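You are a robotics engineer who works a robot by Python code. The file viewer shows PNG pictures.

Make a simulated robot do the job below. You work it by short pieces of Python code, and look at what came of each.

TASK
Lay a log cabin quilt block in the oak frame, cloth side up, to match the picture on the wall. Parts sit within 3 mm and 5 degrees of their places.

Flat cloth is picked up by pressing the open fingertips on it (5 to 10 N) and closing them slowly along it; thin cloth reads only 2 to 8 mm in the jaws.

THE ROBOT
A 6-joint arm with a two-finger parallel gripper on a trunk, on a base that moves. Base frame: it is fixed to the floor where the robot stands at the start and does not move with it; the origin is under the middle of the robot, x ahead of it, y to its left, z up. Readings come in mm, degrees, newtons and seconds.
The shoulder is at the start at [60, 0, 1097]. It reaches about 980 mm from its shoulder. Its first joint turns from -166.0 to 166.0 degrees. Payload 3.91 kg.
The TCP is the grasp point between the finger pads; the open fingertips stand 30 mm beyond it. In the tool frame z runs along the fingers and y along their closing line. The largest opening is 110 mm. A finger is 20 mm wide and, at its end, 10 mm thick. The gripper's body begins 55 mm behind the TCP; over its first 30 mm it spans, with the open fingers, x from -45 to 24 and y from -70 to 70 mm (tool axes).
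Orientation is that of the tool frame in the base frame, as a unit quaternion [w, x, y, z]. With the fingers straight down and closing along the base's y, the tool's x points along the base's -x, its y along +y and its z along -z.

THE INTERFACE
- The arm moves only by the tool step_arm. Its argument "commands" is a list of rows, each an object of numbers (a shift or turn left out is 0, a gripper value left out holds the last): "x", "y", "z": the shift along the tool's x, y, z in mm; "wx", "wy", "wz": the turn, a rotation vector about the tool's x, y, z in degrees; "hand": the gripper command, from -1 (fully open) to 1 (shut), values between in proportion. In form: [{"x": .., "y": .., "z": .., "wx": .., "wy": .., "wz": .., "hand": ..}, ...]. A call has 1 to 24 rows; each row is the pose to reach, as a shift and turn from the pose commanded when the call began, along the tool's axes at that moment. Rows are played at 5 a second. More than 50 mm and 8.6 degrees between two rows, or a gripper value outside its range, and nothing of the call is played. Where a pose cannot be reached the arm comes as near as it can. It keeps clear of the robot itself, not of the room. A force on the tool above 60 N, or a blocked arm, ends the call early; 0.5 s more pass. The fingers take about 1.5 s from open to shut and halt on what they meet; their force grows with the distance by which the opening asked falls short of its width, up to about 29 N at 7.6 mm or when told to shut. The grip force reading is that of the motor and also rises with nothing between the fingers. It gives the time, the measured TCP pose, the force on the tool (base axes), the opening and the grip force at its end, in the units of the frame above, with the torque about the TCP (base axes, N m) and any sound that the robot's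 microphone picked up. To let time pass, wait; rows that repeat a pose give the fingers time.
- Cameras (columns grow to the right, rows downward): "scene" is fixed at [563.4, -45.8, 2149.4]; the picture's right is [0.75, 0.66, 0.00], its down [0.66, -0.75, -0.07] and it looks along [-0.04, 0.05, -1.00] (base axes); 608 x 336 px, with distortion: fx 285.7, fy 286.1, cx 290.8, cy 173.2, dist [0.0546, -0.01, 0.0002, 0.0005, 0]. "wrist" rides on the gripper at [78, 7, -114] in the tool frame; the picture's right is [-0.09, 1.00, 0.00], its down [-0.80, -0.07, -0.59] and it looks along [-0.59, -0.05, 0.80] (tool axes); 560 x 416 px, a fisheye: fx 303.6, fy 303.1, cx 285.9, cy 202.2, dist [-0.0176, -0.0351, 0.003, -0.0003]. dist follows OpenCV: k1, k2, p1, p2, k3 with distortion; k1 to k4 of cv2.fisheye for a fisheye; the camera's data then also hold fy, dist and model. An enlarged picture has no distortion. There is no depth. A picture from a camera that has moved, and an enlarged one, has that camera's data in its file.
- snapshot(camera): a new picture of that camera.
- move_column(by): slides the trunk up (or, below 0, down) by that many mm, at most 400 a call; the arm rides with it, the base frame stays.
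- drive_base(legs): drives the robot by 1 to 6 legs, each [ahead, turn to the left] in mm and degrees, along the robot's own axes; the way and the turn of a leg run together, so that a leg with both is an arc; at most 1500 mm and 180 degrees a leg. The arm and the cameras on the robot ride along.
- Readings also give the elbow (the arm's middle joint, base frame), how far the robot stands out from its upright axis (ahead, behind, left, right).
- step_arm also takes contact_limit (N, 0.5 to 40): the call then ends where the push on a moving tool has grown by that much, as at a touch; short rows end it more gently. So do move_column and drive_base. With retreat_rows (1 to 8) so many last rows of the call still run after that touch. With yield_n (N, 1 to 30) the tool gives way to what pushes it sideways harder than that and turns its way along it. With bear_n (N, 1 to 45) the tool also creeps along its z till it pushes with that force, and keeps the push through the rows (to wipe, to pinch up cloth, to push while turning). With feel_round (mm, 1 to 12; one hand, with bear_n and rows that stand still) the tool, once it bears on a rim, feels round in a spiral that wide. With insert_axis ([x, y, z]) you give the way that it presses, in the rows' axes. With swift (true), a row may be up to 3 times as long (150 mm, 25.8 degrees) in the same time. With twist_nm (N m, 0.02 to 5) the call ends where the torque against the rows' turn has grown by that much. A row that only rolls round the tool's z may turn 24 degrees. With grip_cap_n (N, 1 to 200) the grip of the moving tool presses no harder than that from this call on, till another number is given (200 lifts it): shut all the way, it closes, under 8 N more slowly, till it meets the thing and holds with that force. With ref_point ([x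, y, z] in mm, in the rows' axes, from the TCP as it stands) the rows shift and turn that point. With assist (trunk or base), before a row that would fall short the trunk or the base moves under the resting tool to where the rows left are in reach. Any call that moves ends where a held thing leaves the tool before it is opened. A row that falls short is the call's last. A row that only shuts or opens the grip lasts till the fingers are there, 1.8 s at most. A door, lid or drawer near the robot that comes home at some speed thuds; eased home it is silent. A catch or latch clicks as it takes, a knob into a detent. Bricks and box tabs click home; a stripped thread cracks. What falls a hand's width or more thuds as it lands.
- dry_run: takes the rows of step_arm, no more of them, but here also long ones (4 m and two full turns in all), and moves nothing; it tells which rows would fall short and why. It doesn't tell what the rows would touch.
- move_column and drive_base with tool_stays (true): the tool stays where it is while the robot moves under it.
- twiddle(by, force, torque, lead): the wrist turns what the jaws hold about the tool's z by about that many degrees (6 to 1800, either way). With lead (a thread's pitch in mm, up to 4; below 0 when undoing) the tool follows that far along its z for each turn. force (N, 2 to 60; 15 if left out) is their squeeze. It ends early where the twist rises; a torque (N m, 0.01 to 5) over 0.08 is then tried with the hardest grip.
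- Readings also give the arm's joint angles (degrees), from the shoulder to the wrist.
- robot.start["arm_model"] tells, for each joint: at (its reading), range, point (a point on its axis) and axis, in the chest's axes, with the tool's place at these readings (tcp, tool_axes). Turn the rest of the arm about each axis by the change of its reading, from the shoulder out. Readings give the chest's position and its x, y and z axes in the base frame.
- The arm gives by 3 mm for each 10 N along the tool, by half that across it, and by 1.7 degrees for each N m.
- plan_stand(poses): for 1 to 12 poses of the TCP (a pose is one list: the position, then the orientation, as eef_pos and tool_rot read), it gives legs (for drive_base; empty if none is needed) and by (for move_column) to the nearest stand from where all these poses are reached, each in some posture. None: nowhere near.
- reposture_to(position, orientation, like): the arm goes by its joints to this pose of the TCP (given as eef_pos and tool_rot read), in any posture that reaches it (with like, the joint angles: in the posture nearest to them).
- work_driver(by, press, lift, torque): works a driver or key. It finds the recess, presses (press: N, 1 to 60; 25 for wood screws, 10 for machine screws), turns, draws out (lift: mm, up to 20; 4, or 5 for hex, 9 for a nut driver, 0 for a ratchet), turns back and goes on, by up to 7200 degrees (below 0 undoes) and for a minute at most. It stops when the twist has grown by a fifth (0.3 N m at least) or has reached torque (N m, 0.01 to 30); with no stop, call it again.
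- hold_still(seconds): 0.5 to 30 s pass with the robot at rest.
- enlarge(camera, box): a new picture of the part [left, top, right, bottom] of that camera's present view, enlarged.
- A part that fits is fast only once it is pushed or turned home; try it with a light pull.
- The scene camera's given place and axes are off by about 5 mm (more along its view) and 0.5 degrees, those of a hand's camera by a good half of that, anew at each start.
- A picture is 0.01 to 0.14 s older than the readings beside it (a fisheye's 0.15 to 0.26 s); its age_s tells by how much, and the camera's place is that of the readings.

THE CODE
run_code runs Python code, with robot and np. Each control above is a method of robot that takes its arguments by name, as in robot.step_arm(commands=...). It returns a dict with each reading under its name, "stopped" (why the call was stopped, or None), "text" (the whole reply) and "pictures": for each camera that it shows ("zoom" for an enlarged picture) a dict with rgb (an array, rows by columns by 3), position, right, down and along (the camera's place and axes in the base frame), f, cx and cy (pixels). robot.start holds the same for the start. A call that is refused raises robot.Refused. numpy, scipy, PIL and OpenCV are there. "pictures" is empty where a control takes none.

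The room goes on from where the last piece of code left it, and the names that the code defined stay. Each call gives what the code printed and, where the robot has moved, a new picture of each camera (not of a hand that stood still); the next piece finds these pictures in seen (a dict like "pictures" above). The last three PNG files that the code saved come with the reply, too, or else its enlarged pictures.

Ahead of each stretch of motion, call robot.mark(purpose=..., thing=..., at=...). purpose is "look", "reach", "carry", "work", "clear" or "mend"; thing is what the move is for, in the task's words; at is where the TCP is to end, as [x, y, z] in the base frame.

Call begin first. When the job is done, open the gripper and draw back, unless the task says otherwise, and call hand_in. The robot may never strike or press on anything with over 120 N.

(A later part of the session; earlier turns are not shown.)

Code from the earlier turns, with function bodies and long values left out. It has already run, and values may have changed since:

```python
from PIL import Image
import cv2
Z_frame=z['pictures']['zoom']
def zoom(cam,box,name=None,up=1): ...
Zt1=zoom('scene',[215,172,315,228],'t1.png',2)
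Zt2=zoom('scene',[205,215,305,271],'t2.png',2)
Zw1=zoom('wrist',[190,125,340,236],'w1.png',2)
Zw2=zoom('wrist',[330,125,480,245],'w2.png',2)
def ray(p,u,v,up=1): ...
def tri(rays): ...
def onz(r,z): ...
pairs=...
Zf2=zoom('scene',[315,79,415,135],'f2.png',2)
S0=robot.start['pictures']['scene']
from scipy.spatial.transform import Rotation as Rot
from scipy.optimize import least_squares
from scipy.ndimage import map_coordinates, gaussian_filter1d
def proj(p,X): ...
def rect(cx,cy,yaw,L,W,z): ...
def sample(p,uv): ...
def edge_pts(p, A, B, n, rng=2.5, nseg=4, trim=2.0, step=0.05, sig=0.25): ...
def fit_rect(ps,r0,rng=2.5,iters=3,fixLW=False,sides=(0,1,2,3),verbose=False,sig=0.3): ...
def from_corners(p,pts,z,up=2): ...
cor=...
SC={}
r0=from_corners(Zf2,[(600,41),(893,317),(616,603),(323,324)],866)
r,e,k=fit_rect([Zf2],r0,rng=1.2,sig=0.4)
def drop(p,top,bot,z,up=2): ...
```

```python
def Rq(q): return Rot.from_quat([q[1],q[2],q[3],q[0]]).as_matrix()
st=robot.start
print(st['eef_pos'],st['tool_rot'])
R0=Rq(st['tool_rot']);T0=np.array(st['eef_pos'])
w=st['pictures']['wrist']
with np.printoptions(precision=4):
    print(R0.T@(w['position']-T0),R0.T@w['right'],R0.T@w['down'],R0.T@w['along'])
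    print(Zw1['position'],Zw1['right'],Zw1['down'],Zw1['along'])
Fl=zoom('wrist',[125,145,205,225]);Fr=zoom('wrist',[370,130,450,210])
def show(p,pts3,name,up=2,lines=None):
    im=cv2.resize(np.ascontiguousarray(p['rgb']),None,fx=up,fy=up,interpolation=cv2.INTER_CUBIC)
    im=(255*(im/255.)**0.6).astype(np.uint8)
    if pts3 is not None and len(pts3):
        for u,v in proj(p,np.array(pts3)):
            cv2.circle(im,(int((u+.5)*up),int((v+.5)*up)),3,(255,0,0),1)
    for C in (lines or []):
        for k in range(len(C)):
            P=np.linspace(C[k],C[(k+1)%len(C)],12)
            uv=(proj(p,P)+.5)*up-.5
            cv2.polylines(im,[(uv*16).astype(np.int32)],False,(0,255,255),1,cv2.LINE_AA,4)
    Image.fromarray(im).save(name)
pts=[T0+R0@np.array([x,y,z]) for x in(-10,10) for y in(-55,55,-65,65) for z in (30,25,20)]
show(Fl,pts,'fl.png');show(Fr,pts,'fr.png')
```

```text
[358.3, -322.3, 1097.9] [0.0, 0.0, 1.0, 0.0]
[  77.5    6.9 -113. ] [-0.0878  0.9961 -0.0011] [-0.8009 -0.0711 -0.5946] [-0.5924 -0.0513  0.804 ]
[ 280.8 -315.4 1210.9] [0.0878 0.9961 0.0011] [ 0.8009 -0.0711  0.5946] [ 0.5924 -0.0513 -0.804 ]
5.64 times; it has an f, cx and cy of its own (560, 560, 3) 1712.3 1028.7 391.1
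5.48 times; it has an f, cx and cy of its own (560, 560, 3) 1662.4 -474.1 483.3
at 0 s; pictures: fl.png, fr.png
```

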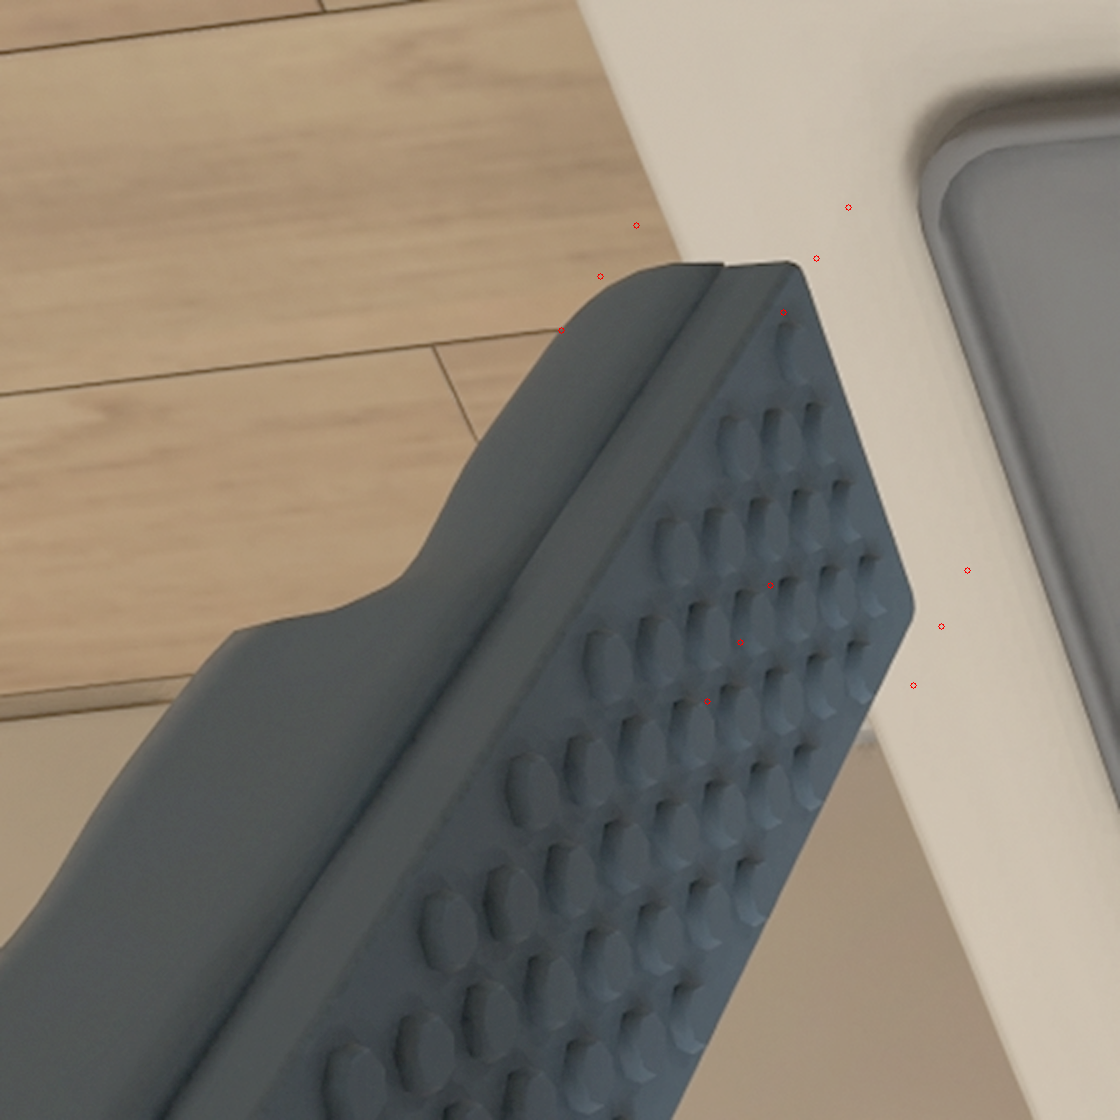

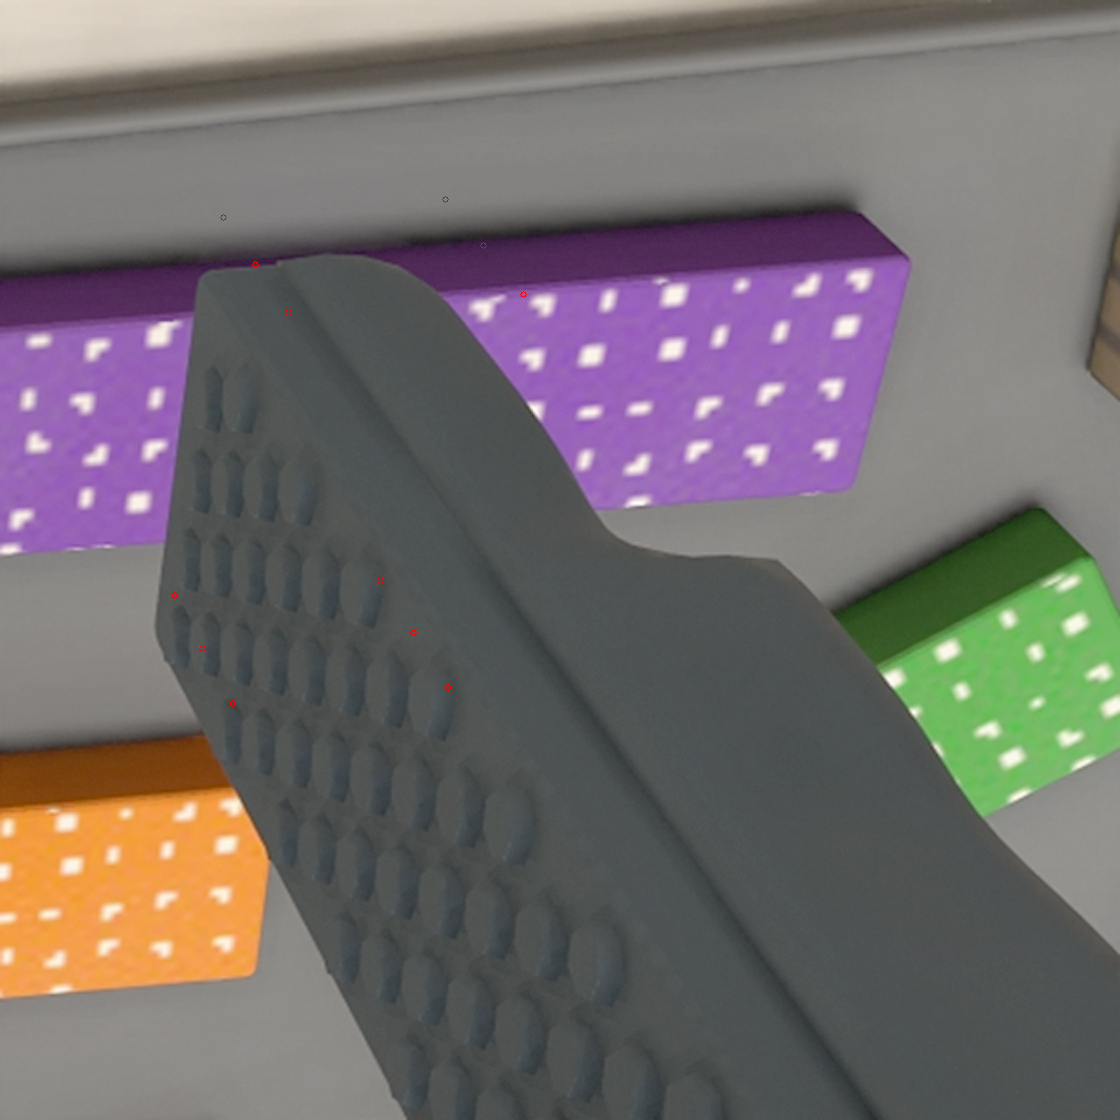

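```python
RD=np.diag([-1.,1.,-1.])
def Rpsi(psi): return Rot.from_euler('z',psi,degrees=True).as_matrix()@RD
def psi_of(R):
    y=R[:,1]; return np.degrees(np.arctan2(-y[0],y[1]))
def quat(R):
    q=Rot.from_matrix(R).as_quat();return [q[3],q[0],q[1],q[2]]
def hand(g): return float(np.clip(1-2*g/110,-1,1))
CMD={'p':np.array([358.2,-322.0,1097.3]),'psi':0.0,'g':110.}
LAST=robot.start;LOG=[]
def rows_for(way,base=None):
    base=base or CMD
    R=Rpsi(base['psi']);rows=[]
    for p,psi,g in way:
        d=R.T@(np.array(p)-base['p'])
        r={'x':float(d[0]),'y':float(d[1]),'z':float(d[2]),'wz':float(-(psi-base['psi']))}
        if g is not None: r['hand']=hand(g)
        rows.append(r)
    return rows
def brief(r):
    R=Rq(r['tool_rot'])
    print('t',r['time_s'],'pos',r['eef_pos'],'psi %.2f'%psi_of(R),'tilt',np.round(np.degrees(R[:2,2]),2),'F',r['contact_force'],'gap',r['finger_gap'],'grip',r['grip_force'],'stop',r['stopped'],'| cmd',CMD['p'],round(CMD['psi'],2))
def play(way,**kw):
    global LAST
    r=robot.step_arm(commands=rows_for(way),**kw);LAST=r
    CMD['p']=np.array(way[-1][0],float);CMD['psi']=way[-1][1]
    for w_ in way:
        if w_[2] is not None: CMD['g']=w_[2]
    if r['stopped']:
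        CMD['p']=np.array(r['eef_pos'],float);CMD['psi']=CMD['psi']+((psi_of(Rq(r['tool_rot']))-CMD['psi']+180)%360-180)
        print(r['text'])
    LOG.append((dict(CMD),{k:v for k,v in r.items() if k!='pictures'}))
    brief(r);return r
def bez(P,t):
    P=[np.array(p,float) for p in P]
    while len(P)>1: P=[a[None]*(1-t[:,None])+b[None]*t[:,None] if a.ndim==1 else a*(1-t[:,None])+b*t[:,None] for a,b in zip(P[:-1],P[1:])]
    return P[0]
def path(p1,psi1,g1=None,up0=0,up1=0,n=None,vmax=47.,base=None,gs=(0.1,0.7)):
    # rounded path: leaves upward by up0, arrives from above by up1
    base=base or CMD
    p0=base['p'];p1=np.array(p1,float);Z=np.array([0,0,1.])
    d=p1-p0;h=np.array([d[0],d[1],0]);H=np.linalg.norm(h);u=h/max(H,1e-6)
    k=min(90,H*0.4)
    a=p0+Z*up0;b=p1+Z*up1
    dirab=(b-a)/max(np.linalg.norm(b-a),1e-6)
    t=np.linspace(0,1,200)
    pts=np.vstack([bez([p0,a,a+dirab*k],t),bez([a+dirab*k,b-dirab*k],t),bez([b-dirab*k,b,p1],t)])
    s=np.r_[0,np.cumsum(np.linalg.norm(np.diff(pts,axis=0),axis=1))];S=s[-1]
    hs=np.r_[0,np.cumsum(np.linalg.norm(np.diff(pts[:,:2],axis=0),axis=1))]
    dpsi=psi1-base['psi']
    for m in range(n or 3,49):
        i=np.arange(m)+0.5;ra=min(2.5,m/2)
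        v=np.minimum(1,np.minimum(i,m-i)/ra+0.08);f=np.cumsum(v)/v.sum()
        sv=f*S
        P=np.c_[[np.interp(sv,s,pts[:,j]) for j in range(3)]].T
        fp=0.5*np.interp(sv,s,hs/max(hs[-1],1e-6))+0.5*f if (H>30 and up0==0) else (np.interp(sv,s,hs/hs[-1]) if H>30 else f)
        if np.max(np.diff(np.r_[0,sv]))<=vmax and np.max(np.abs(np.diff(np.r_[0,fp]))*abs(dpsi))<=8.4: break
    way=[]
    for j in range(m):
        g=None if g1 is None else base['g']+(g1-base['g'])*np.clip((f[j]-gs[0])/(gs[1]-gs[0]),0,1)
        way.append((P[j],base['psi']+dpsi*fp[j],g))
    return way
def play_long(way,**kw):
    while len(way)>24:
        r=play(way[:24],**kw);way=way[24:]
        if r['stopped']: return r
    return play(way,**kw)
VIEWS=[]
def new_view(name):
    r=robot.snapshot(camera='wrist');p=r['pictures']['wrist']
    v={'name':name,'full':p,'T':np.array(LAST['eef_pos'],float),'R':Rq(LAST['tool_rot']),'cmd':dict(CMD),'gap':LAST['finger_gap'],'imgs':[]}
    VIEWS.append(v);return v
def zoom_at(v,X,half=45):
    u,w_=proj(v['full'],np.array(X,float))[0]
    u=int(np.clip(u,half,560-half));w_=int(np.clip(w_,half,416-half))
    p=robot.enlarge(camera='wrist',box=[u-half,w_-half,u+half,w_+half])['pictures']['zoom']
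    v['imgs'].append(p);return p
v=new_view('start')
for n in ['white','teal','purple','tan','blue','yellow']:
    zoom_at(v,[SC[n][0],SC[n][1],866],50)
v['fing']=[Fl,Fr]
wy=path([604,-328,950],-67.4,52,up1=30);print(len(wy))
print(robot.dry_run(commands=rows_for(wy))['text'])
tests=[((604,-328,891),-67.4),((561,530,905),-3.1),((619,466,905),86.9),((498,458,905),86.9),((465,-176,891),90),((668,-185,891),-89),((662,-92,891),11),((490,-404,891),-28)]
print(robot.dry_run(commands=rows_for([(p,a,None) for p,a in tests[:5]]))['text'])
print(robot.plan_stand(poses=[list(p)+quat(Rpsi(a)) for p,a in tests])['text'])
```

```text
11
every row is in reach
every row is in reach
legs: [[0.0, 45.0], [106.1, 0.0], [0.0, -30.0]]
by: 0.0
at 0 s; pictures: scene, wrist, 019_zoom.png, 020_zoom.png, 021_zoom.png
```

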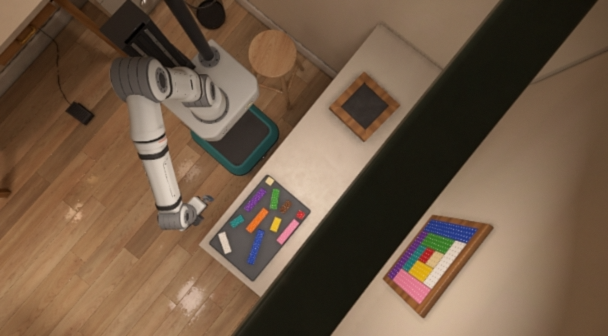

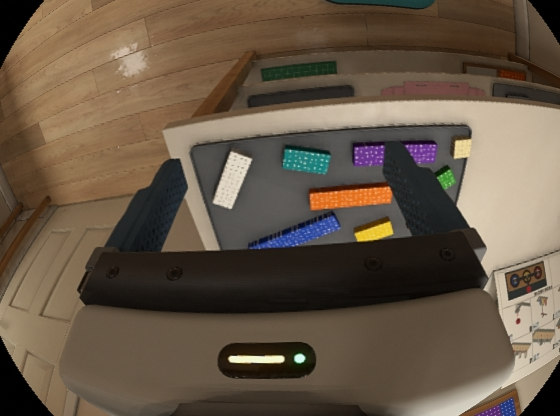

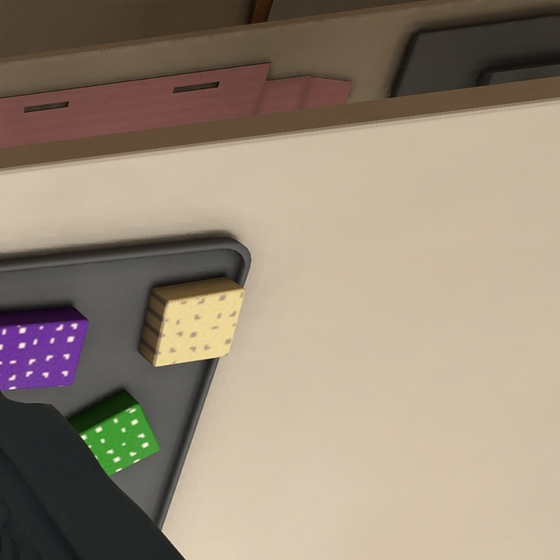

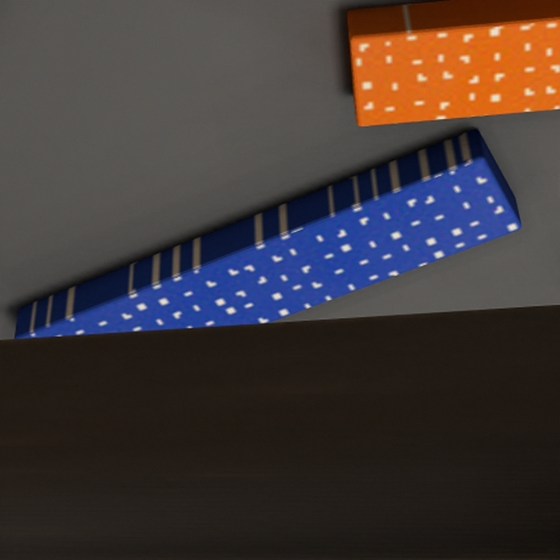

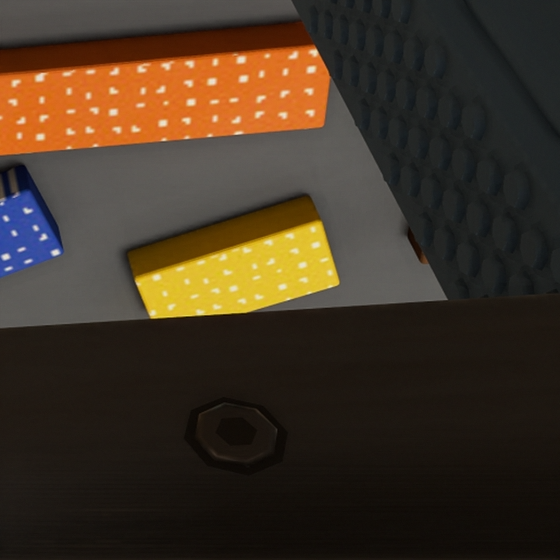

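```python
tests=[((575,545,900),-3.1),((575,545,975),-3.1),((635,480,975),86.9),((635,480,900),86.9)]
print(robot.dry_run(commands=rows_for([(p,a,None) for p,a in tests]))['text'])
robot.mark(purpose='reach',thing='blue strip',at=[604,-328,892])
r=play(wy);print(r['text'])
v=new_view('blue_hover')
b=SC['blue'];ax=np.array([np.cos(np.radians(b[2])),np.sin(np.radians(b[2])),0])
for n in ['white','teal','purple','yellow','green','pink','red','brown']:
    u=proj(v['full'],[SC[n][0],SC[n][1],866])[0];print(n,u)
    if 20<u[0]<540 and 10<u[1]<235: zoom_at(v,[SC[n][0],SC[n][1],866],55)
for t in(-70,-30,10): zoom_at(v,np.array([b[0],b[1],866])+ax*t,55)
```

```text
every row is in reach
t 2.7 pos [604.0, -327.7, 949.9] psi -67.41 tilt [0.16 0.03] F [0.4, -0.2, -0.7] gap 51.9 grip 0.0 stop None | cmd [ 604. -328.  950.] -67.4
time_s: 2.7
eef_pos: [604.0, -327.7, 949.9]
tool_rot: [0.001, 0.555, 0.832, 0.001]
contact_force: [0.4, -0.2, -0.7]
torque: [0.0, -0.01, -0.01]
finger_gap: 51.9
grip_force: 0.0
joint angles: [31.1, 46.4, 0.0, 80.4, 0.1, 53.1, 36.4]
elbow: [331.9, -165.1, 1345.5]
joints allow a turn about the tool's z of: [130.0, -200.0]
trunk travel left (down, up): [-522.0, 88.0]
robot x, y, heading: [0.2, 2.0, -0.0]
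stands out: [665.0, 260.0, 263.0, 383.0]
chest position: [-0.5, 0.2, 1096.2]
chest axes: [[1.0, 0.0, -0.0002], [0.0, 1.0, 0.0], [0.0002, 0.0, 1.0]]
white [126.85 173.52]
teal [111.97  47.24]
purple [156.82 -97.44]
yellow [350.79 -49.58]
green [ 271.06 -142.35]
pink [439.13 -21.37]
red [452.9  -95.97]
brown [ 358.48 -129.08]
at 3 s; pictures: scene, wrist, 031_zoom.png, 032_zoom.png, 033_zoom.png
```

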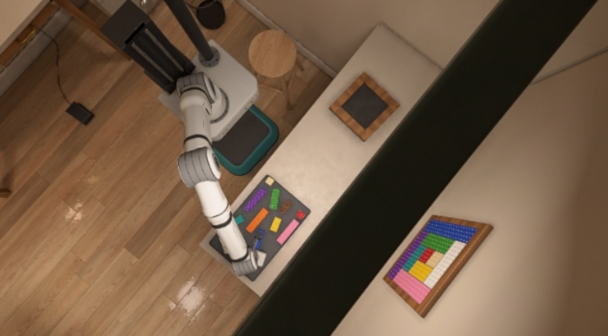

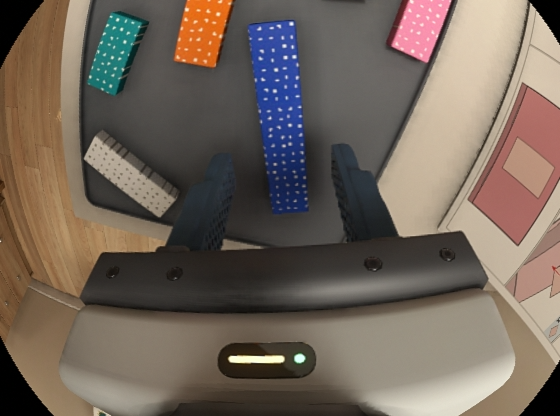

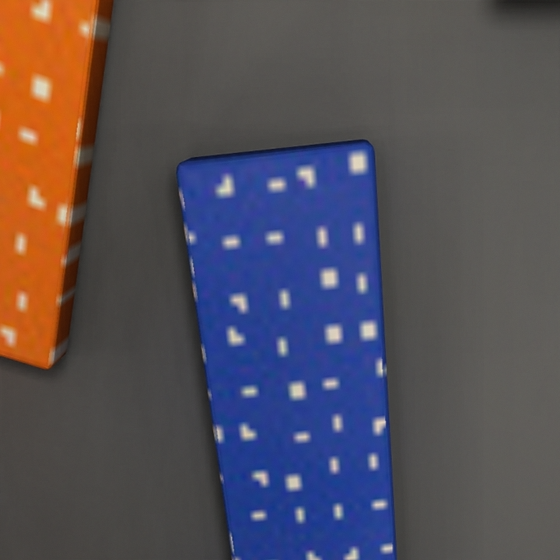

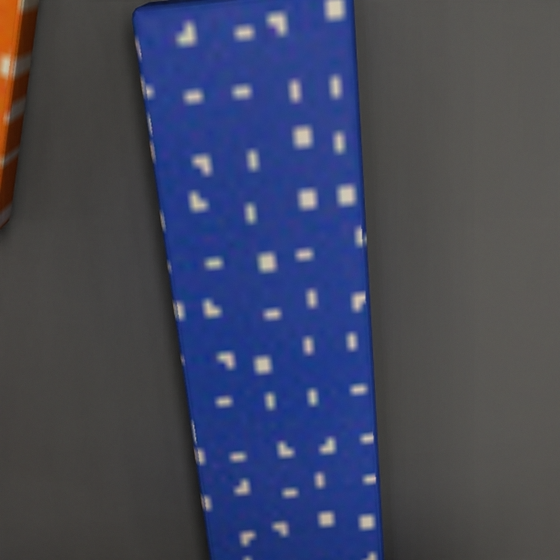

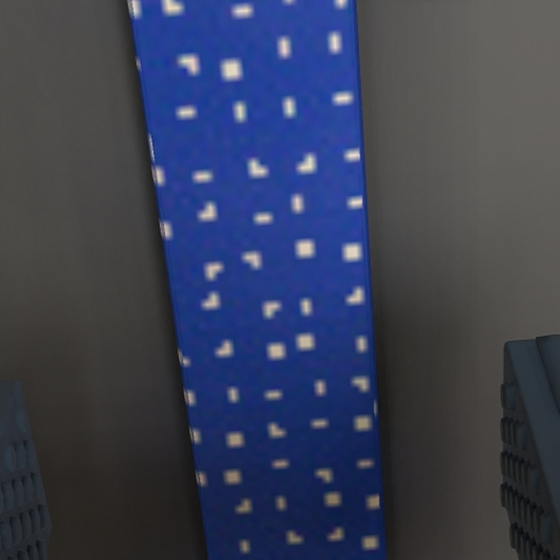

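```python
zoom_at(v,np.array([b[0],b[1],866])+ax*60,55)
zoom_at(v,[668,-225,866],55);zoom_at(v,[535,-265,866],55)
v['fing']=[zoom('wrist',[185,135,265,215]),zoom('wrist',[305,130,385,210])]
zoom('wrist',[440,40,560,300],'side.png',2)
for vv in VIEWS:
    w=vv['full'];R0=vv['R'];T0=vv['T']
    with np.printoptions(precision=4):
        print(R0.T@(w['position']-T0),R0.T@w['right'],R0.T@w['down'],R0.T@w['along'])
def camM(p): 
    M=np.c_[p['right'],p['down'],p['along']];U,_,Vt=np.linalg.svd(M);return U@Vt
HE_R=Rq(robot.start['tool_rot']).T@camM(VIEWS[0]['full']);HE_t=np.array([77.5,6.9,-113.0])
def ortho(ps,r,res=8,mg=6):
    cx,cy,yaw,L,W,z=r
    a=np.arange(-L/2-mg,L/2+mg,1/res);b_=np.arange(-W/2-mg,W/2+mg,1/res)
    A,B=np.meshgrid(a,b_);c,s=np.cos(np.radians(yaw)),np.sin(np.radians(yaw))
    P=np.stack([cx+c*A+s*B,cy+s*A-c*B,np.full_like(A,z)],-1)
    out=np.zeros(A.shape+(3,));best=np.zeros(A.shape)
    for p in ps:
        uv=proj(p,P.reshape(-1,3)).reshape(A.shape+(2,))
        im=sample(p,uv);ok=~np.isnan(im[...,0])&(p['f']>best)&((P-p['position'])@p['along']>0)
        out[ok]=im[ok];best[ok]=p['f']
    return out.astype(np.uint8)
def stack(ims,name):
    W=max(i.shape[1] for i in ims)
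    Image.fromarray(np.vstack([np.pad(i,((0,4),(0,W-i.shape[1]),(0,0))) for i in ims])).save(name)
stack([ortho(x,SC['blue'],7) for x in ([Zt2],VIEWS[0]['imgs'],VIEWS[1]['imgs'])],'o1.png')
stack([ortho(x,SC['white'],7,12) for x in ([Zt2],VIEWS[0]['imgs'],VIEWS[1]['imgs'])],'o2.png')
```

```text
6.50 times; it has an f, cx and cy of its own (560, 560, 3) 1973.9 695.6 469.0
6.50 times; it has an f, cx and cy of its own (560, 560, 3) 1973.9 -124.6 503.3
0.69 times; it has an f, cx and cy of its own (560, 560, 3) 208.8 112.0 447.6
[  77.5    6.9 -113. ] [-0.0878  0.9961 -0.0011] [-0.8009 -0.0711 -0.5946] [-0.5924 -0.0513  0.804 ]
[  76.7183    7.8873 -113.4211] [-0.09    0.9959  0.0002] [-0.8005 -0.0721 -0.5951] [-0.5927 -0.0537  0.8037]
at 3 s; pictures: side.png, o1.png, o2.png
```

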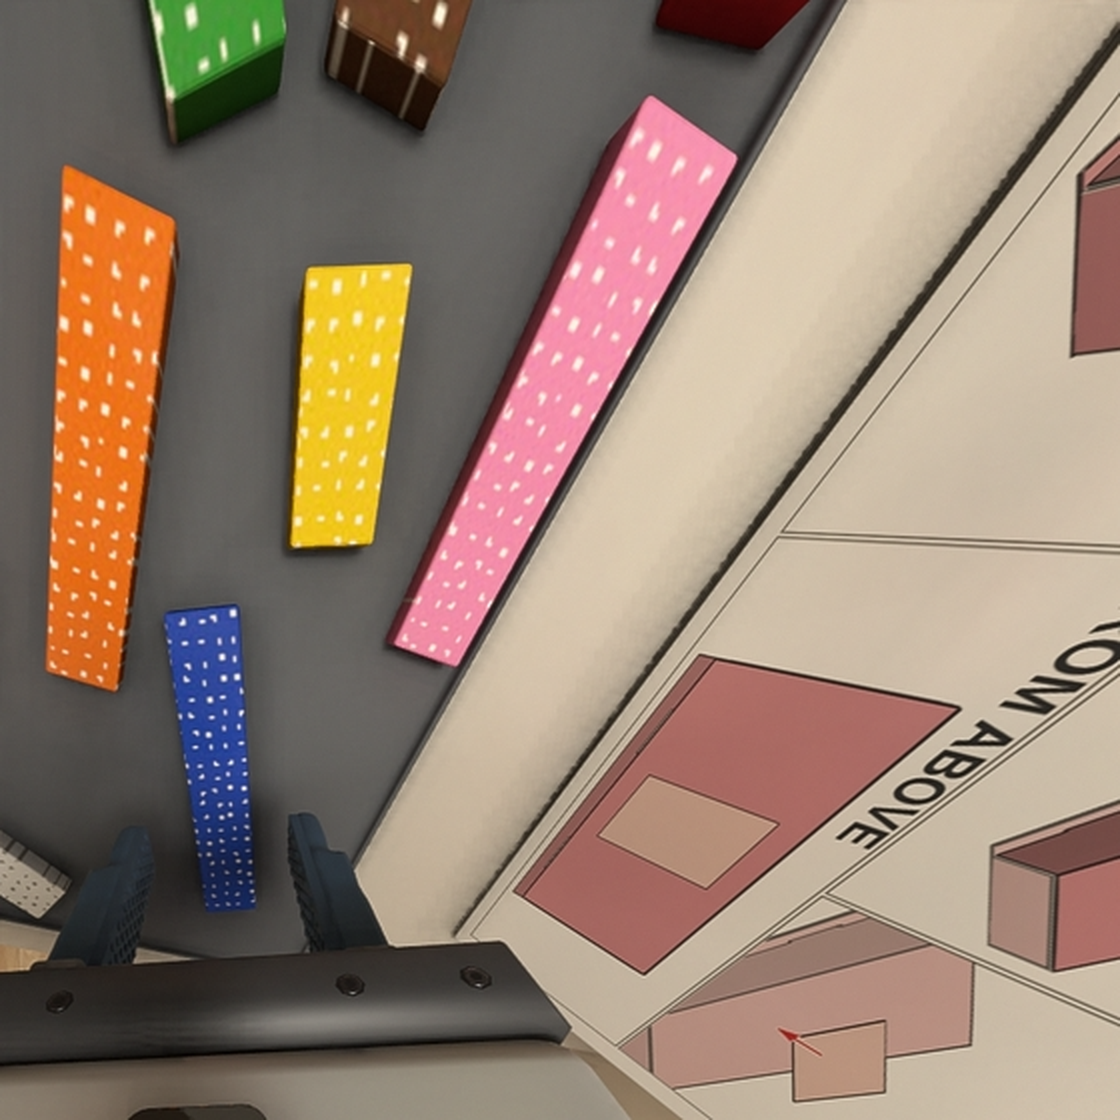

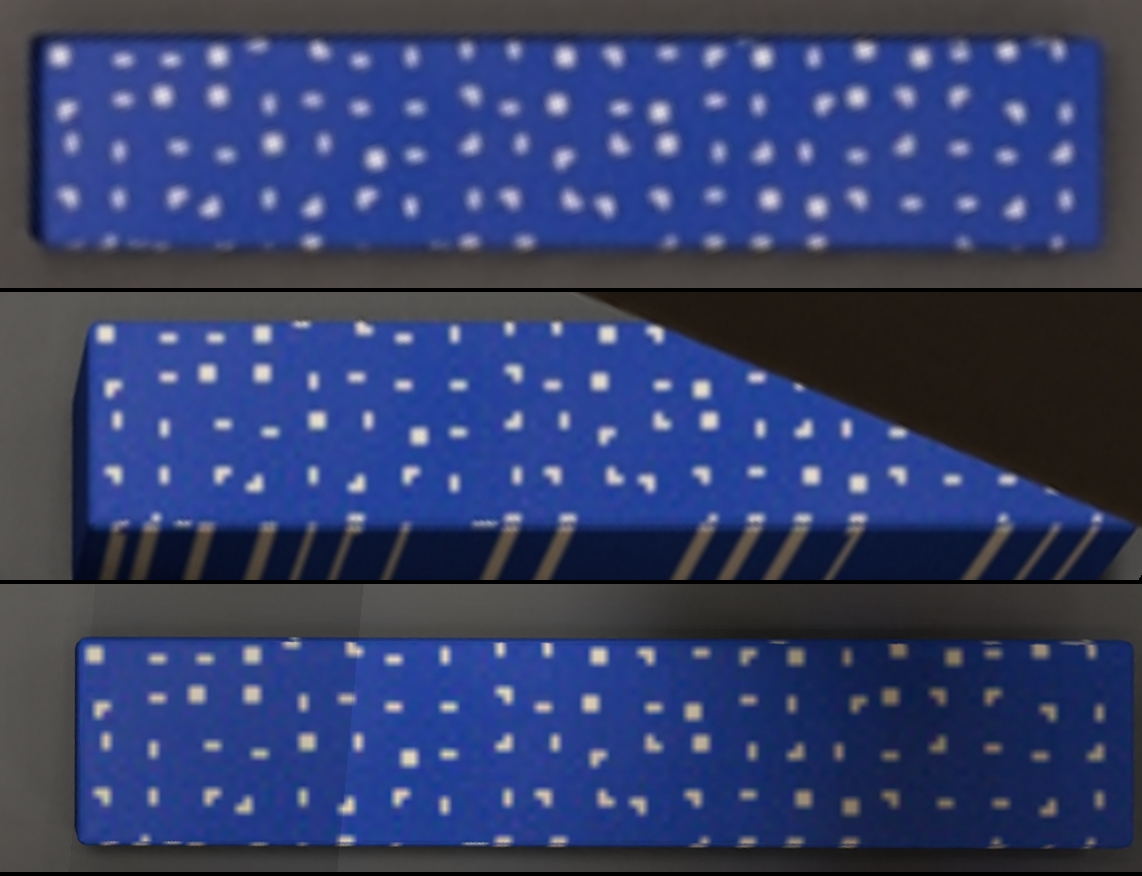

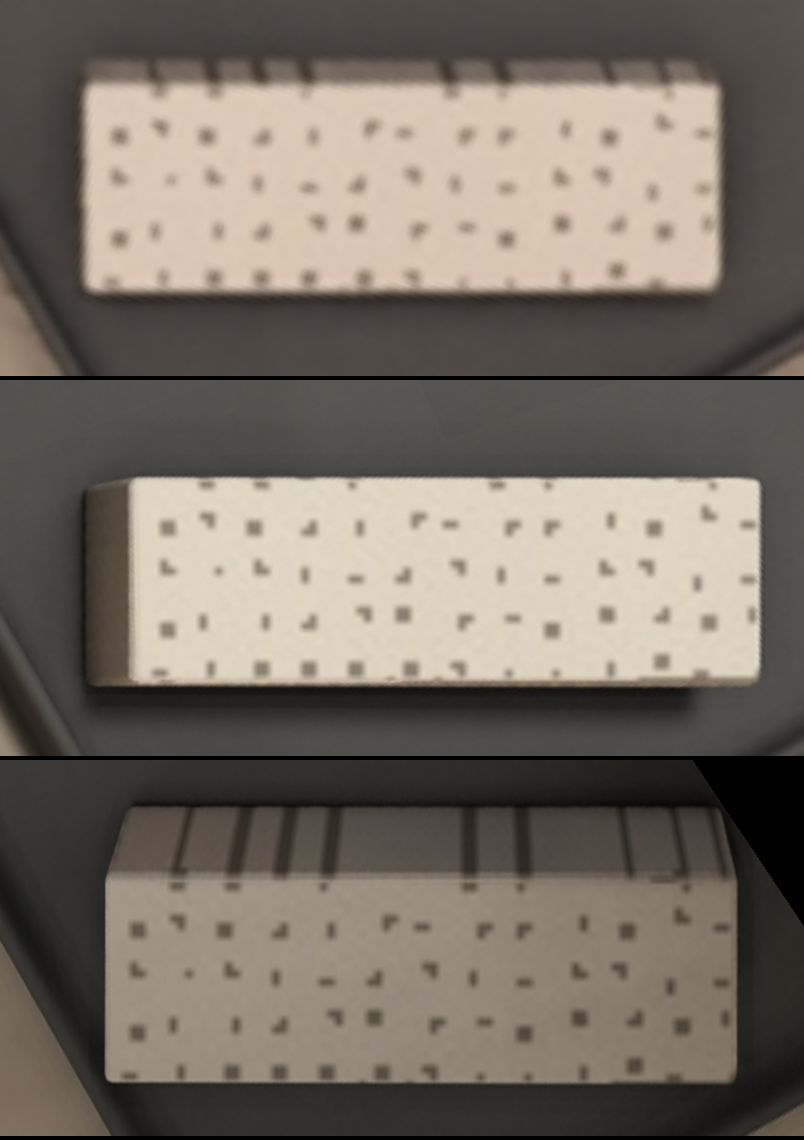

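```python
from scipy import ndimage as ndi
from scipy.spatial import cKDTree
NU={'blue':5,'purple':4,'pink':4,'white':3,'green':3,'teal':2,'yellow':2,'tan':1,'red':1,'brown':2}
def pose4(x,y,yaw,z):
    M=np.eye(4);M[:3,:3]=Rot.from_euler('z',yaw,degrees=True).as_matrix();M[:3,3]=[x,y,z];return M
def xf(M,P): 
    P=np.atleast_2d(P)
    if P.shape[1]==2: P=np.c_[P,np.zeros(len(P))]
    return P@M[:3,:3].T+M[:3,3]
def orthoM(p,M,L,W,res=8,mg=6):
    a=np.arange(-L/2-mg,L/2+mg,1/res);b_=np.arange(W/2+mg,-W/2-mg,-1/res)
    A,B=np.meshgrid(a,b_);P=xf(M,np.c_[A.ravel(),B.ravel()])
    uv=proj(p,P);uv[(P-p['position'])@p['along']<=0]=-99
    return sample(p,uv.reshape(A.shape+(2,))),A,B
def dots(p,M,n,mg=6,res=6):
    L=NU[n]*30.2;im,A,B=orthoM(p,M,L,29.5,res,mg)
    valid=~np.isnan(im[...,0])
    if valid.sum()<3000: return np.zeros((0,2))
    im=np.nan_to_num(im)
    ch={'blue':0,'purple':1,'pink':1,'white':1,'green':2,'teal':0,'yellow':2,'tan':0,'red':1,'brown':2}[n]
    g=ndi.gaussian_filter(im[...,ch],0.8)
    bg=cv2.medianBlur(g.astype(np.uint8),int(7*res)|1).astype(float)
    d=(bg-g)/np.maximum(bg,20) if n in('white','tan') else (g-bg)/100
    th={'white':0.16,'tan':0.12,'pink':0.22}.get(n,0.3)
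    lab,k=ndi.label(d>th);out=[]
    vv=ndi.binary_erosion(valid,iterations=2*res)
    for i,sl in enumerate(ndi.find_objects(lab)):
        h,w_=sl[0].stop-sl[0].start,sl[1].stop-sl[1].start
        if max(h,w_)>4.6*res or (lab[sl]==i+1).sum()<0.8*res*res: continue
        s2=(slice(max(sl[0].start-3,0),sl[0].stop+3),slice(max(sl[1].start-3,0),sl[1].stop+3))
        if not vv[s2].all(): continue
        m=ndi.binary_dilation(lab[s2]==i+1,iterations=2);wt=np.clip(d[s2]-0.25*d[s2][m].max(),0,None)*m
        out.append([(A[s2]*wt).sum()/wt.sum(),(B[s2]*wt).sum()/wt.sum()])
    return np.array(out).reshape(-1,2)
TEX={};TRAY={n:pose4(SC[n][0],SC[n][1],SC[n][2],866) for n in NU}
for n in NU:
    ds=[dots(p,TRAY[n],n,3) for p in (Zt1,Zt2)];D=max(ds,key=len)
    D=D[(np.abs(D[:,0])<NU[n]*15.1-2.2)&(np.abs(D[:,1])<14.75-2.0)];TEX[n]=D;print(n,len(D),end='; ')
def match(D,T,rng=9,rots=(0,),tol=0.9):
    if len(D)<4: return None
    best=(0,None);tr=cKDTree(T)
    for a in rots:
        c,s=np.cos(np.radians(a)),np.sin(np.radians(a));Dr=(D-D.mean(0))@np.array([[c,s],[-s,c]])+D.mean(0)
        df=(T[None]-Dr[:,None]).reshape(-1,2);df=df[np.linalg.norm(df,axis=1)<rng]
        if not len(df): continue
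        cnt=np.array([len(x) for x in cKDTree(df).query_ball_point(df,0.7)]);i=cnt.argmax()
        if cnt[i]>best[0]: best=(cnt[i],Dr+df[i])
    if best[0]<5: return None
    Dr=best[1]
    for it in range(4):
        dd,j=tr.query(Dr);ok=dd<(tol if it<2 else 0.55)
        if ok.sum()<5: return None
        Aff=np.linalg.lstsq(np.c_[D[ok],np.ones(ok.sum())],T[j[ok]],rcond=None)[0];Dr=np.c_[D,np.ones(len(D))]@Aff
    dd,j=tr.query(Dr);ok=dd<0.55
    ins=(np.abs(Dr[:,0])<np.abs(T[:,0]).max()+0.5)&(np.abs(Dr[:,1])<12.5)
    if ok.sum()<5 or ok.sum()<0.55*ins.sum(): return None
    return np.where(ok)[0],j[ok]
def observe(p,M,n,rng=9,rots=(0,),cam=None):
    q=dict(p)
    if cam is not None: q.update(position=cam[:3,3],right=cam[:3,0],down=cam[:3,1],along=cam[:3,2])
    D=dots(q,M,n,rng);m=match(D,TEX[n],rng,rots)
    if m is None: return None
    uv=proj(q,xf(M,D[m[0]]))
    return m[1],np.c_[(uv[:,0]-p['cx'])/p['f'],(uv[:,1]-p['cy'])/p['f']],p['f']
VIEWS[1]['imgs'].append(robot.enlarge(camera='wrist',box=[280,0,470,90])['pictures']['zoom'])
for vv in VIEWS:
    vv['obs']=[]
    for p in vv['imgs']:
        for n in NU:
            o=observe(p,TRAY[n],n)
            if o: vv['obs'].append((n,'tray')+o)
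    print('\n',vv['name'],[(o[0],len(o[2]),int(o[4])) for o in vv['obs']])
SOBS=[(n,'tray')+o for p in (Zt1,Zt2) for n in NU for o in [observe(p,TRAY[n],n,3)] if o]
print([(o[0],len(o[2])) for o in SOBS])
print('wall foot',[onz(ray(VIEWS[1]['full'],*q),851) for q in [(446,225),(480,145),(520,60)]])
```

```text
blue 75; purple 54; pink 58; white 44; green 40; teal 26; yellow 27; tan 12; red 11; brown 24; 
 start [('white', 44, 1590), ('teal', 26, 1604), ('purple', 37, 1312), ('green', 11, 1312), ('purple', 13, 928), ('green', 11, 928), ('tan', 12, 928), ('blue', 58, 1632), ('blue', 7, 1459), ('yellow', 26, 1459)]

 blue_hover [('white', 44, 1007), ('teal', 26, 582), ('blue', 30, 1097), ('blue', 36, 1224), ('blue', 42, 1421), ('blue', 31, 1501), ('pink', 25, 784), ('blue', 8, 965), ('blue', 13, 592), ('pink', 31, 592), ('yellow', 13, 592)]
[('purple', 54), ('pink', 15), ('green', 40), ('teal', 26), ('yellow', 21), ('tan', 12), ('red', 11), ('brown', 24), ('blue', 75), ('pink', 58), ('white', 44), ('teal', 25), ('yellow', 27)]
wall foot [array([ 796.83, -382.49,  851.  ]), array([ 776.63, -290.65,  851.  ]), array([ 777.09, -196.47,  851.  ])]
at 3 s; pictures: 041_zoom.png
```

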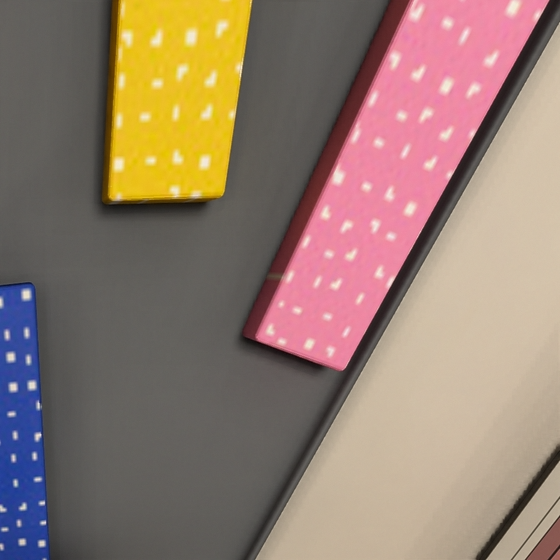

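```python
for p,nm in zip(VIEWS[1]['fing'],['fl.png','fr.png']):
    im=cv2.resize(np.ascontiguousarray(p['rgb']),None,fx=2,fy=2,interpolation=cv2.INTER_CUBIC)
    Image.fromarray((255*np.clip(im/130.,0,1)**0.7).astype(np.uint8)).save(nm)
```

```text
at 3 s; pictures: fl.png, fr.png
```

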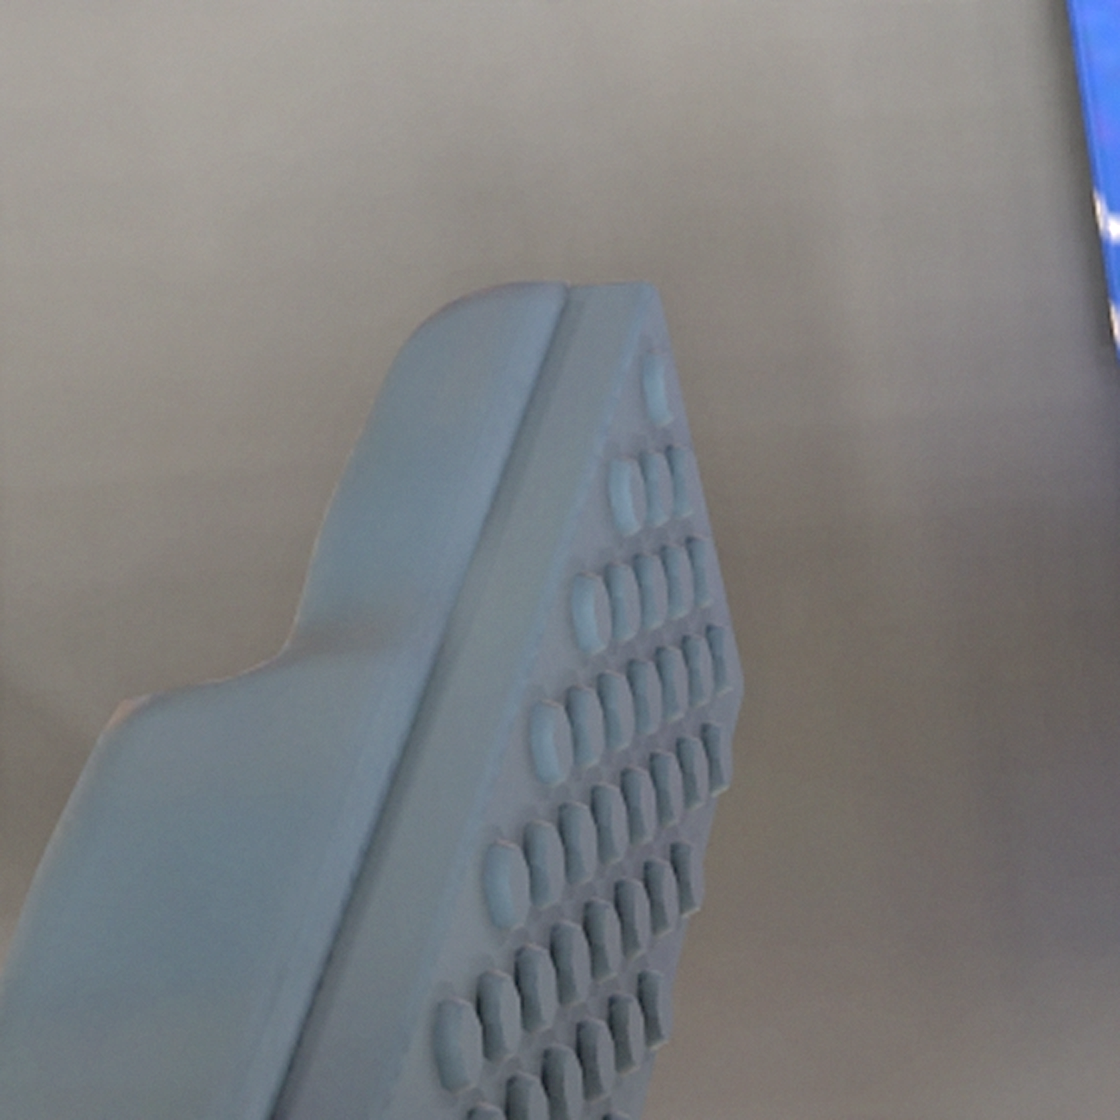

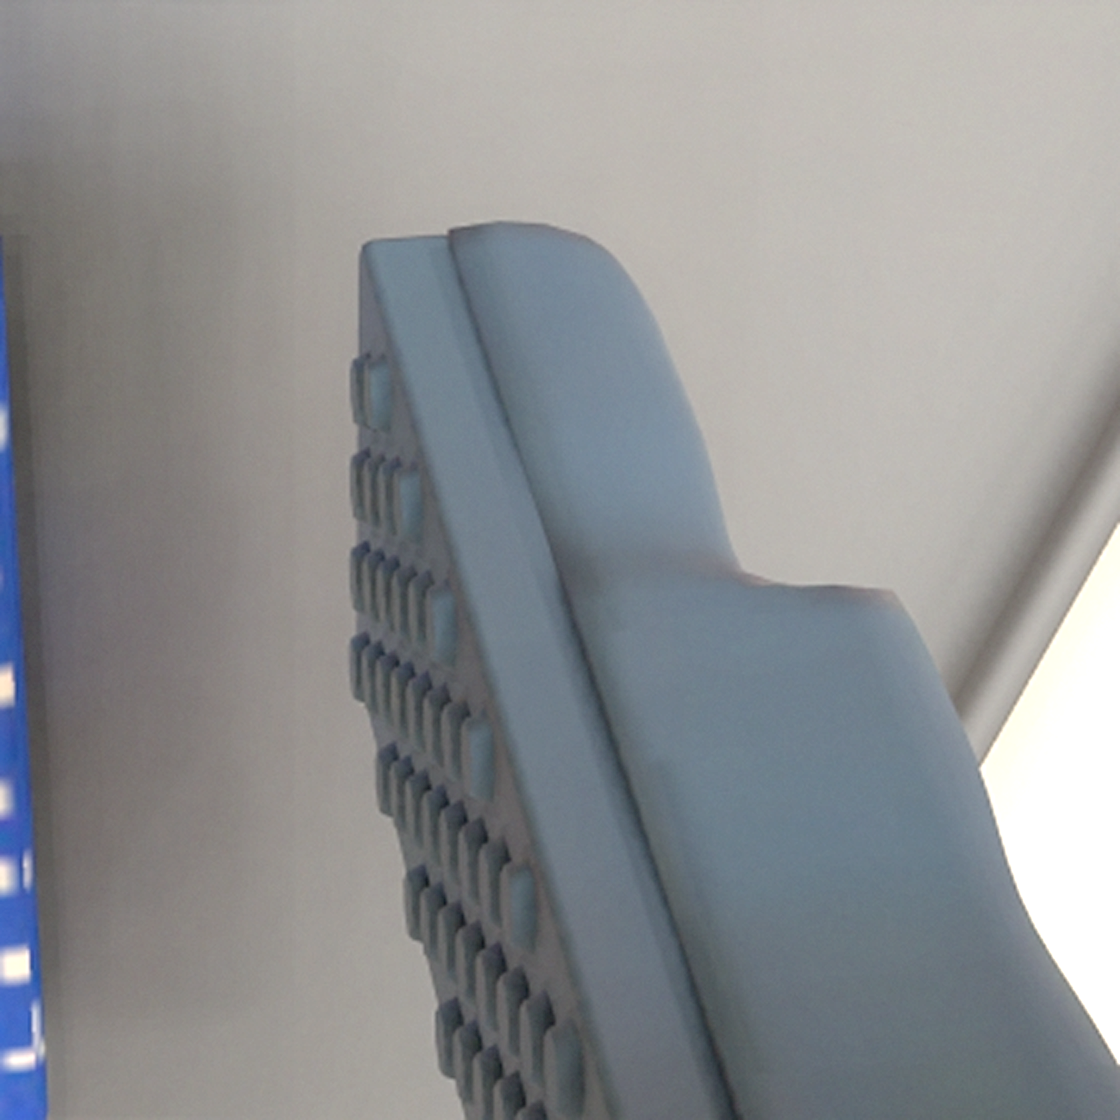

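```python
from scipy.sparse import lil_matrix
def d6(v):
    M=np.eye(4);M[:3,:3]=Rot.from_rotvec(np.radians(v[3:])).as_matrix();M[:3,3]=v[:3];return M
def log6(M): return np.r_[M[:3,3],np.degrees(Rot.from_matrix(M[:3,:3]).as_rotvec())]
def M4(R,t):
    M=np.eye(4);M[:3,:3]=R;M[:3,3]=t;return M
inv=np.linalg.inv
def cam4(p): return M4(camM(p),p['position'])
def tool_eef(v): return M4(v['R'],v['T'])
def tool_cmd(v): return M4(Rpsi(v['cmd']['psi']),v['cmd']['p'])
HE0=M4(HE_R,[77.5,7.2,-113.4])
SC0=cam4(Zt1)
def npx(p,u,v,up=2): return np.array([((u+.5)/up-.5-p['cx'])/p['f'],((v+.5)/up-.5-p['cy'])/p['f']])
FOBS=[(109.9,-1,1,npx(Fl,799,260)),(109.9,-1,-1,npx(Fl,917,608)),(109.9,1,1,npx(Fr,203,270)),(109.9,1,-1,npx(Fr,154,635))]
a_,b_=VIEWS[1]['fing']
FOBS+=[(52.,-1,1,npx(a_,655,282)),(52.,-1,-1,npx(a_,745,690)),(52.,1,1,npx(b_,362,241)),(52.,1,-1,npx(b_,355,668))]
def pn(Ci,P):
    Q=P@Ci[:3,:3].T+Ci[:3,3];return Q[:,:2]/Q[:,2:]
class Prob:
    def __init__(s): s.par={};s.terms=[];s.fixed=set()
    def add(s,f,*keys): s.terms.append((f,keys))
    def solve(s,iters=12,huber=2.5):
        ks=[k for k in s.par if k not in s.fixed];off={};n=0
        for k in ks: s.par[k]=np.array(s.par[k],float);off[k]=n;n+=s.par[k].size
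        for it in range(iters):
            H=np.eye(n)*1e-6;g=np.zeros(n);s.res=[]
            for f,keys in s.terms:
                a=[np.array(s.par[k],float) for k in keys];r=np.ravel(f(*a));s.res.append(r);J=[];idx=[]
                for i,k in enumerate(keys):
                    if k in s.fixed: continue
                    if isinstance(k,tuple) and k[0]=='tex':
                        # dots are independent: perturb all at once
                        ids=f.ids
                        Jt=np.zeros((len(r),a[i].size))
                        for c in range(2):
                            b=list(a);b[i]=a[i].copy();b[i][:,c]+=1e-4;dr=(np.ravel(f(*b))-r)/1e-4
                            Jt[np.arange(len(r)),np.repeat(ids,2)*2+c]=dr
                        J.append(Jt);idx+=list(range(off[k],off[k]+a[i].size));continue
                    for j in range(a[i].size):
                        b=list(a);b[i]=a[i].copy();b[i].flat[j]+=1e-4
                        J.append(((np.ravel(f(*b))-r)/1e-4)[:,None]);idx.append(off[k]+j)
                if not J: continue
                J=np.hstack(J);w=np.ones(len(r)) if getattr(f,'hard',False) else 1/(1+(r/huber)**2)
                H[np.ix_(idx,idx)]+=J.T@(J*w[:,None]);g[idx]+=J.T@(w*r)
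            dx=-np.linalg.solve(H,g)
            for k in ks: s.par[k]=s.par[k]+dx[off[k]:off[k]+s.par[k].size].reshape(s.par[k].shape)
            if np.abs(dx).max()<2e-3: break
        sd=np.sqrt(np.diag(inv(H)));s.sd={k:sd[off[k]:off[k]+s.par[k].size] for k in ks}
def hard(f): f.hard=True;return f
def s6(a,b): return np.array([a]*3+[b]*3)
def BA(views,P0=None):
    P=Prob();p=P.par
    p['he']=np.zeros(6);p['sc']=np.zeros(6);p['z']=[866.];p['fin']=[9.8,0.5,30.]
    P.add(hard(lambda h:h/s6(3,.35)),'he');P.add(hard(lambda h:h/s6(6,.5)),'sc')
    P.add(hard(lambda q:(q-[9.8,.5,30])/[.5,.3,.4]),'fin')
    def ff(h,q):
        Ci=inv(HE0@d6(h));X=np.array([[sx*q[0],sy*(g/2+q[1]),q[2]] for g,sy,sx,_ in FOBS])
        return (pn(Ci,X)-np.array([o[3] for o in FOBS]))/0.0012
    P.add(hard(ff),'he','fin')
    for n in NU:
        p[('tex',n)]=TEX[n].copy();M=TRAY[n];p[('tray',n)]=[M[0,3],M[1,3],np.degrees(np.arctan2(M[1,0],M[0,0]))]
        f=hard((lambda T0:lambda t:(t-T0)/1.5)(TEX[n].copy()));f.ids=np.arange(len(TEX[n]));P.add(f,('tex',n))
    for n,_,ids,uv,f_ in SOBS:
        f=(lambda ids,uv:lambda s,q,z,t:(pn(inv(SC0@d6(s)),xf(pose4(*q,z[0]),t[ids]))-uv)/1e-4)(ids,uv);f.ids=ids
        P.add(f,'sc',('tray',n),'z',('tex',n))
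    for i,v in enumerate(views):
        k=('v',i);p[k]=np.zeros(6);T=tool_eef(v)
        Tc=cam4(v['full']);Tm=tool_cmd(v)
        P.add(hard(lambda d:d/s6(.4,.1)),k)
        P.add(hard((lambda T,Tc:lambda d:log6(inv(Tc)@T@d6(d)@HE0)/s6(.5,.1))(T,Tc)),k)
        P.add(hard((lambda T,Tm:lambda d:log6(inv(Tm)@T@d6(d))/s6(.6,.15))(T,Tm)),k)
        for n,st,ids,uv,f_ in v['obs']:
            if st!='tray': continue
            f=(lambda ids,uv,T,f_:lambda d,h,q,z,t:(pn(inv(T@d6(d)@HE0@d6(h)),xf(pose4(*q,z[0]),t[ids]))-uv)/(0.45/f_))(ids,uv,T,f_);f.ids=ids
            P.add(f,k,'he',('tray',n),'z',('tex',n))
    P.solve(15);return P
P=BA(VIEWS)
for k in ['he','sc','z','fin',('v',0),('v',1)]+[('tray',n) for n in NU]: print(k,P.par[k],P.sd[k])
print([round(float(np.sqrt(np.mean(r**2))),1) for r in P.res])
```

```text
he [ 1.2  -2.26  0.39  0.05  0.08 -0.13] [0.19 0.28 0.63 0.05 0.06 0.06]
sc [ 6.75  0.58 16.16 -0.21 -0.48 -0.19] [1.13 1.6  1.48 0.07 0.05 0.08]
z [865.81] [0.65]
fin [ 9.71  0.65 29.9 ] [0.08 0.15 0.4 ]
('v', 0) [ 0.51  0.12  0.05  0.05  0.02 -0.02] [0.25 0.25 0.22 0.05 0.05 0.04]
('v', 1) [-0.64  0.54  0.14 -0.   -0.    0.03] [0.25 0.26 0.22 0.05 0.05 0.04]
('tray', 'blue') [ 604.94 -329.89  -67.2 ] [0.34 0.37 0.24]
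('tray', 'purple') [ 466.73 -180.05   90.32] [0.42 0.37 0.34]
('tray', 'pink') [ 667.08 -188.37  -88.61] [0.46 0.46 0.33]
('tray', 'white') [ 491.94 -406.36  -28.33] [0.34 0.35 0.51]
('tray', 'green') [ 528.62 -120.    -57.49] [0.49 0.44 0.53]
('tray', 'teal') [ 469.97 -302.79   76.87] [0.41 0.39 0.98]
('tray', 'yellow') [ 606.11 -200.23  -70.77] [0.48 0.46 0.97]
('tray', 'tan') [459.57 -75.95 -84.53] [0.65 0.59 2.42]
('tray', 'red') [660.61 -96.69  11.68] [0.67 0.65 2.85]
('tray', 'brown') [ 588.66 -114.    -88.12] [0.55 0.5  1.04]
[0.4, 1.3, 0.3, 0.5, 0.2, 0.2, 0.2, 0.1, 0.1, 0.1, 0.1, 0.1, 0.1, 0.1, 0.2, 1.0, 0.9, 0.5, 1.1, 0.2, 0.0, 0.0, 0.3, 0.5, 0.2, 0.4, 0.5, 0.6, 0.7, 0.5, 0.1, 0.2, 0.2, 0.3, 0.2, 0.3, 0.3, 0.3, 0.2, 0.3, 0.9, 0.6, 0.7, 0.1, 0.2, 0.1, 0.3, 0.1, 0.2, 0.1, 0.2, 0.5, 0.2, 0.3]
at 3 s; pictures: none, as the robot has not moved
```

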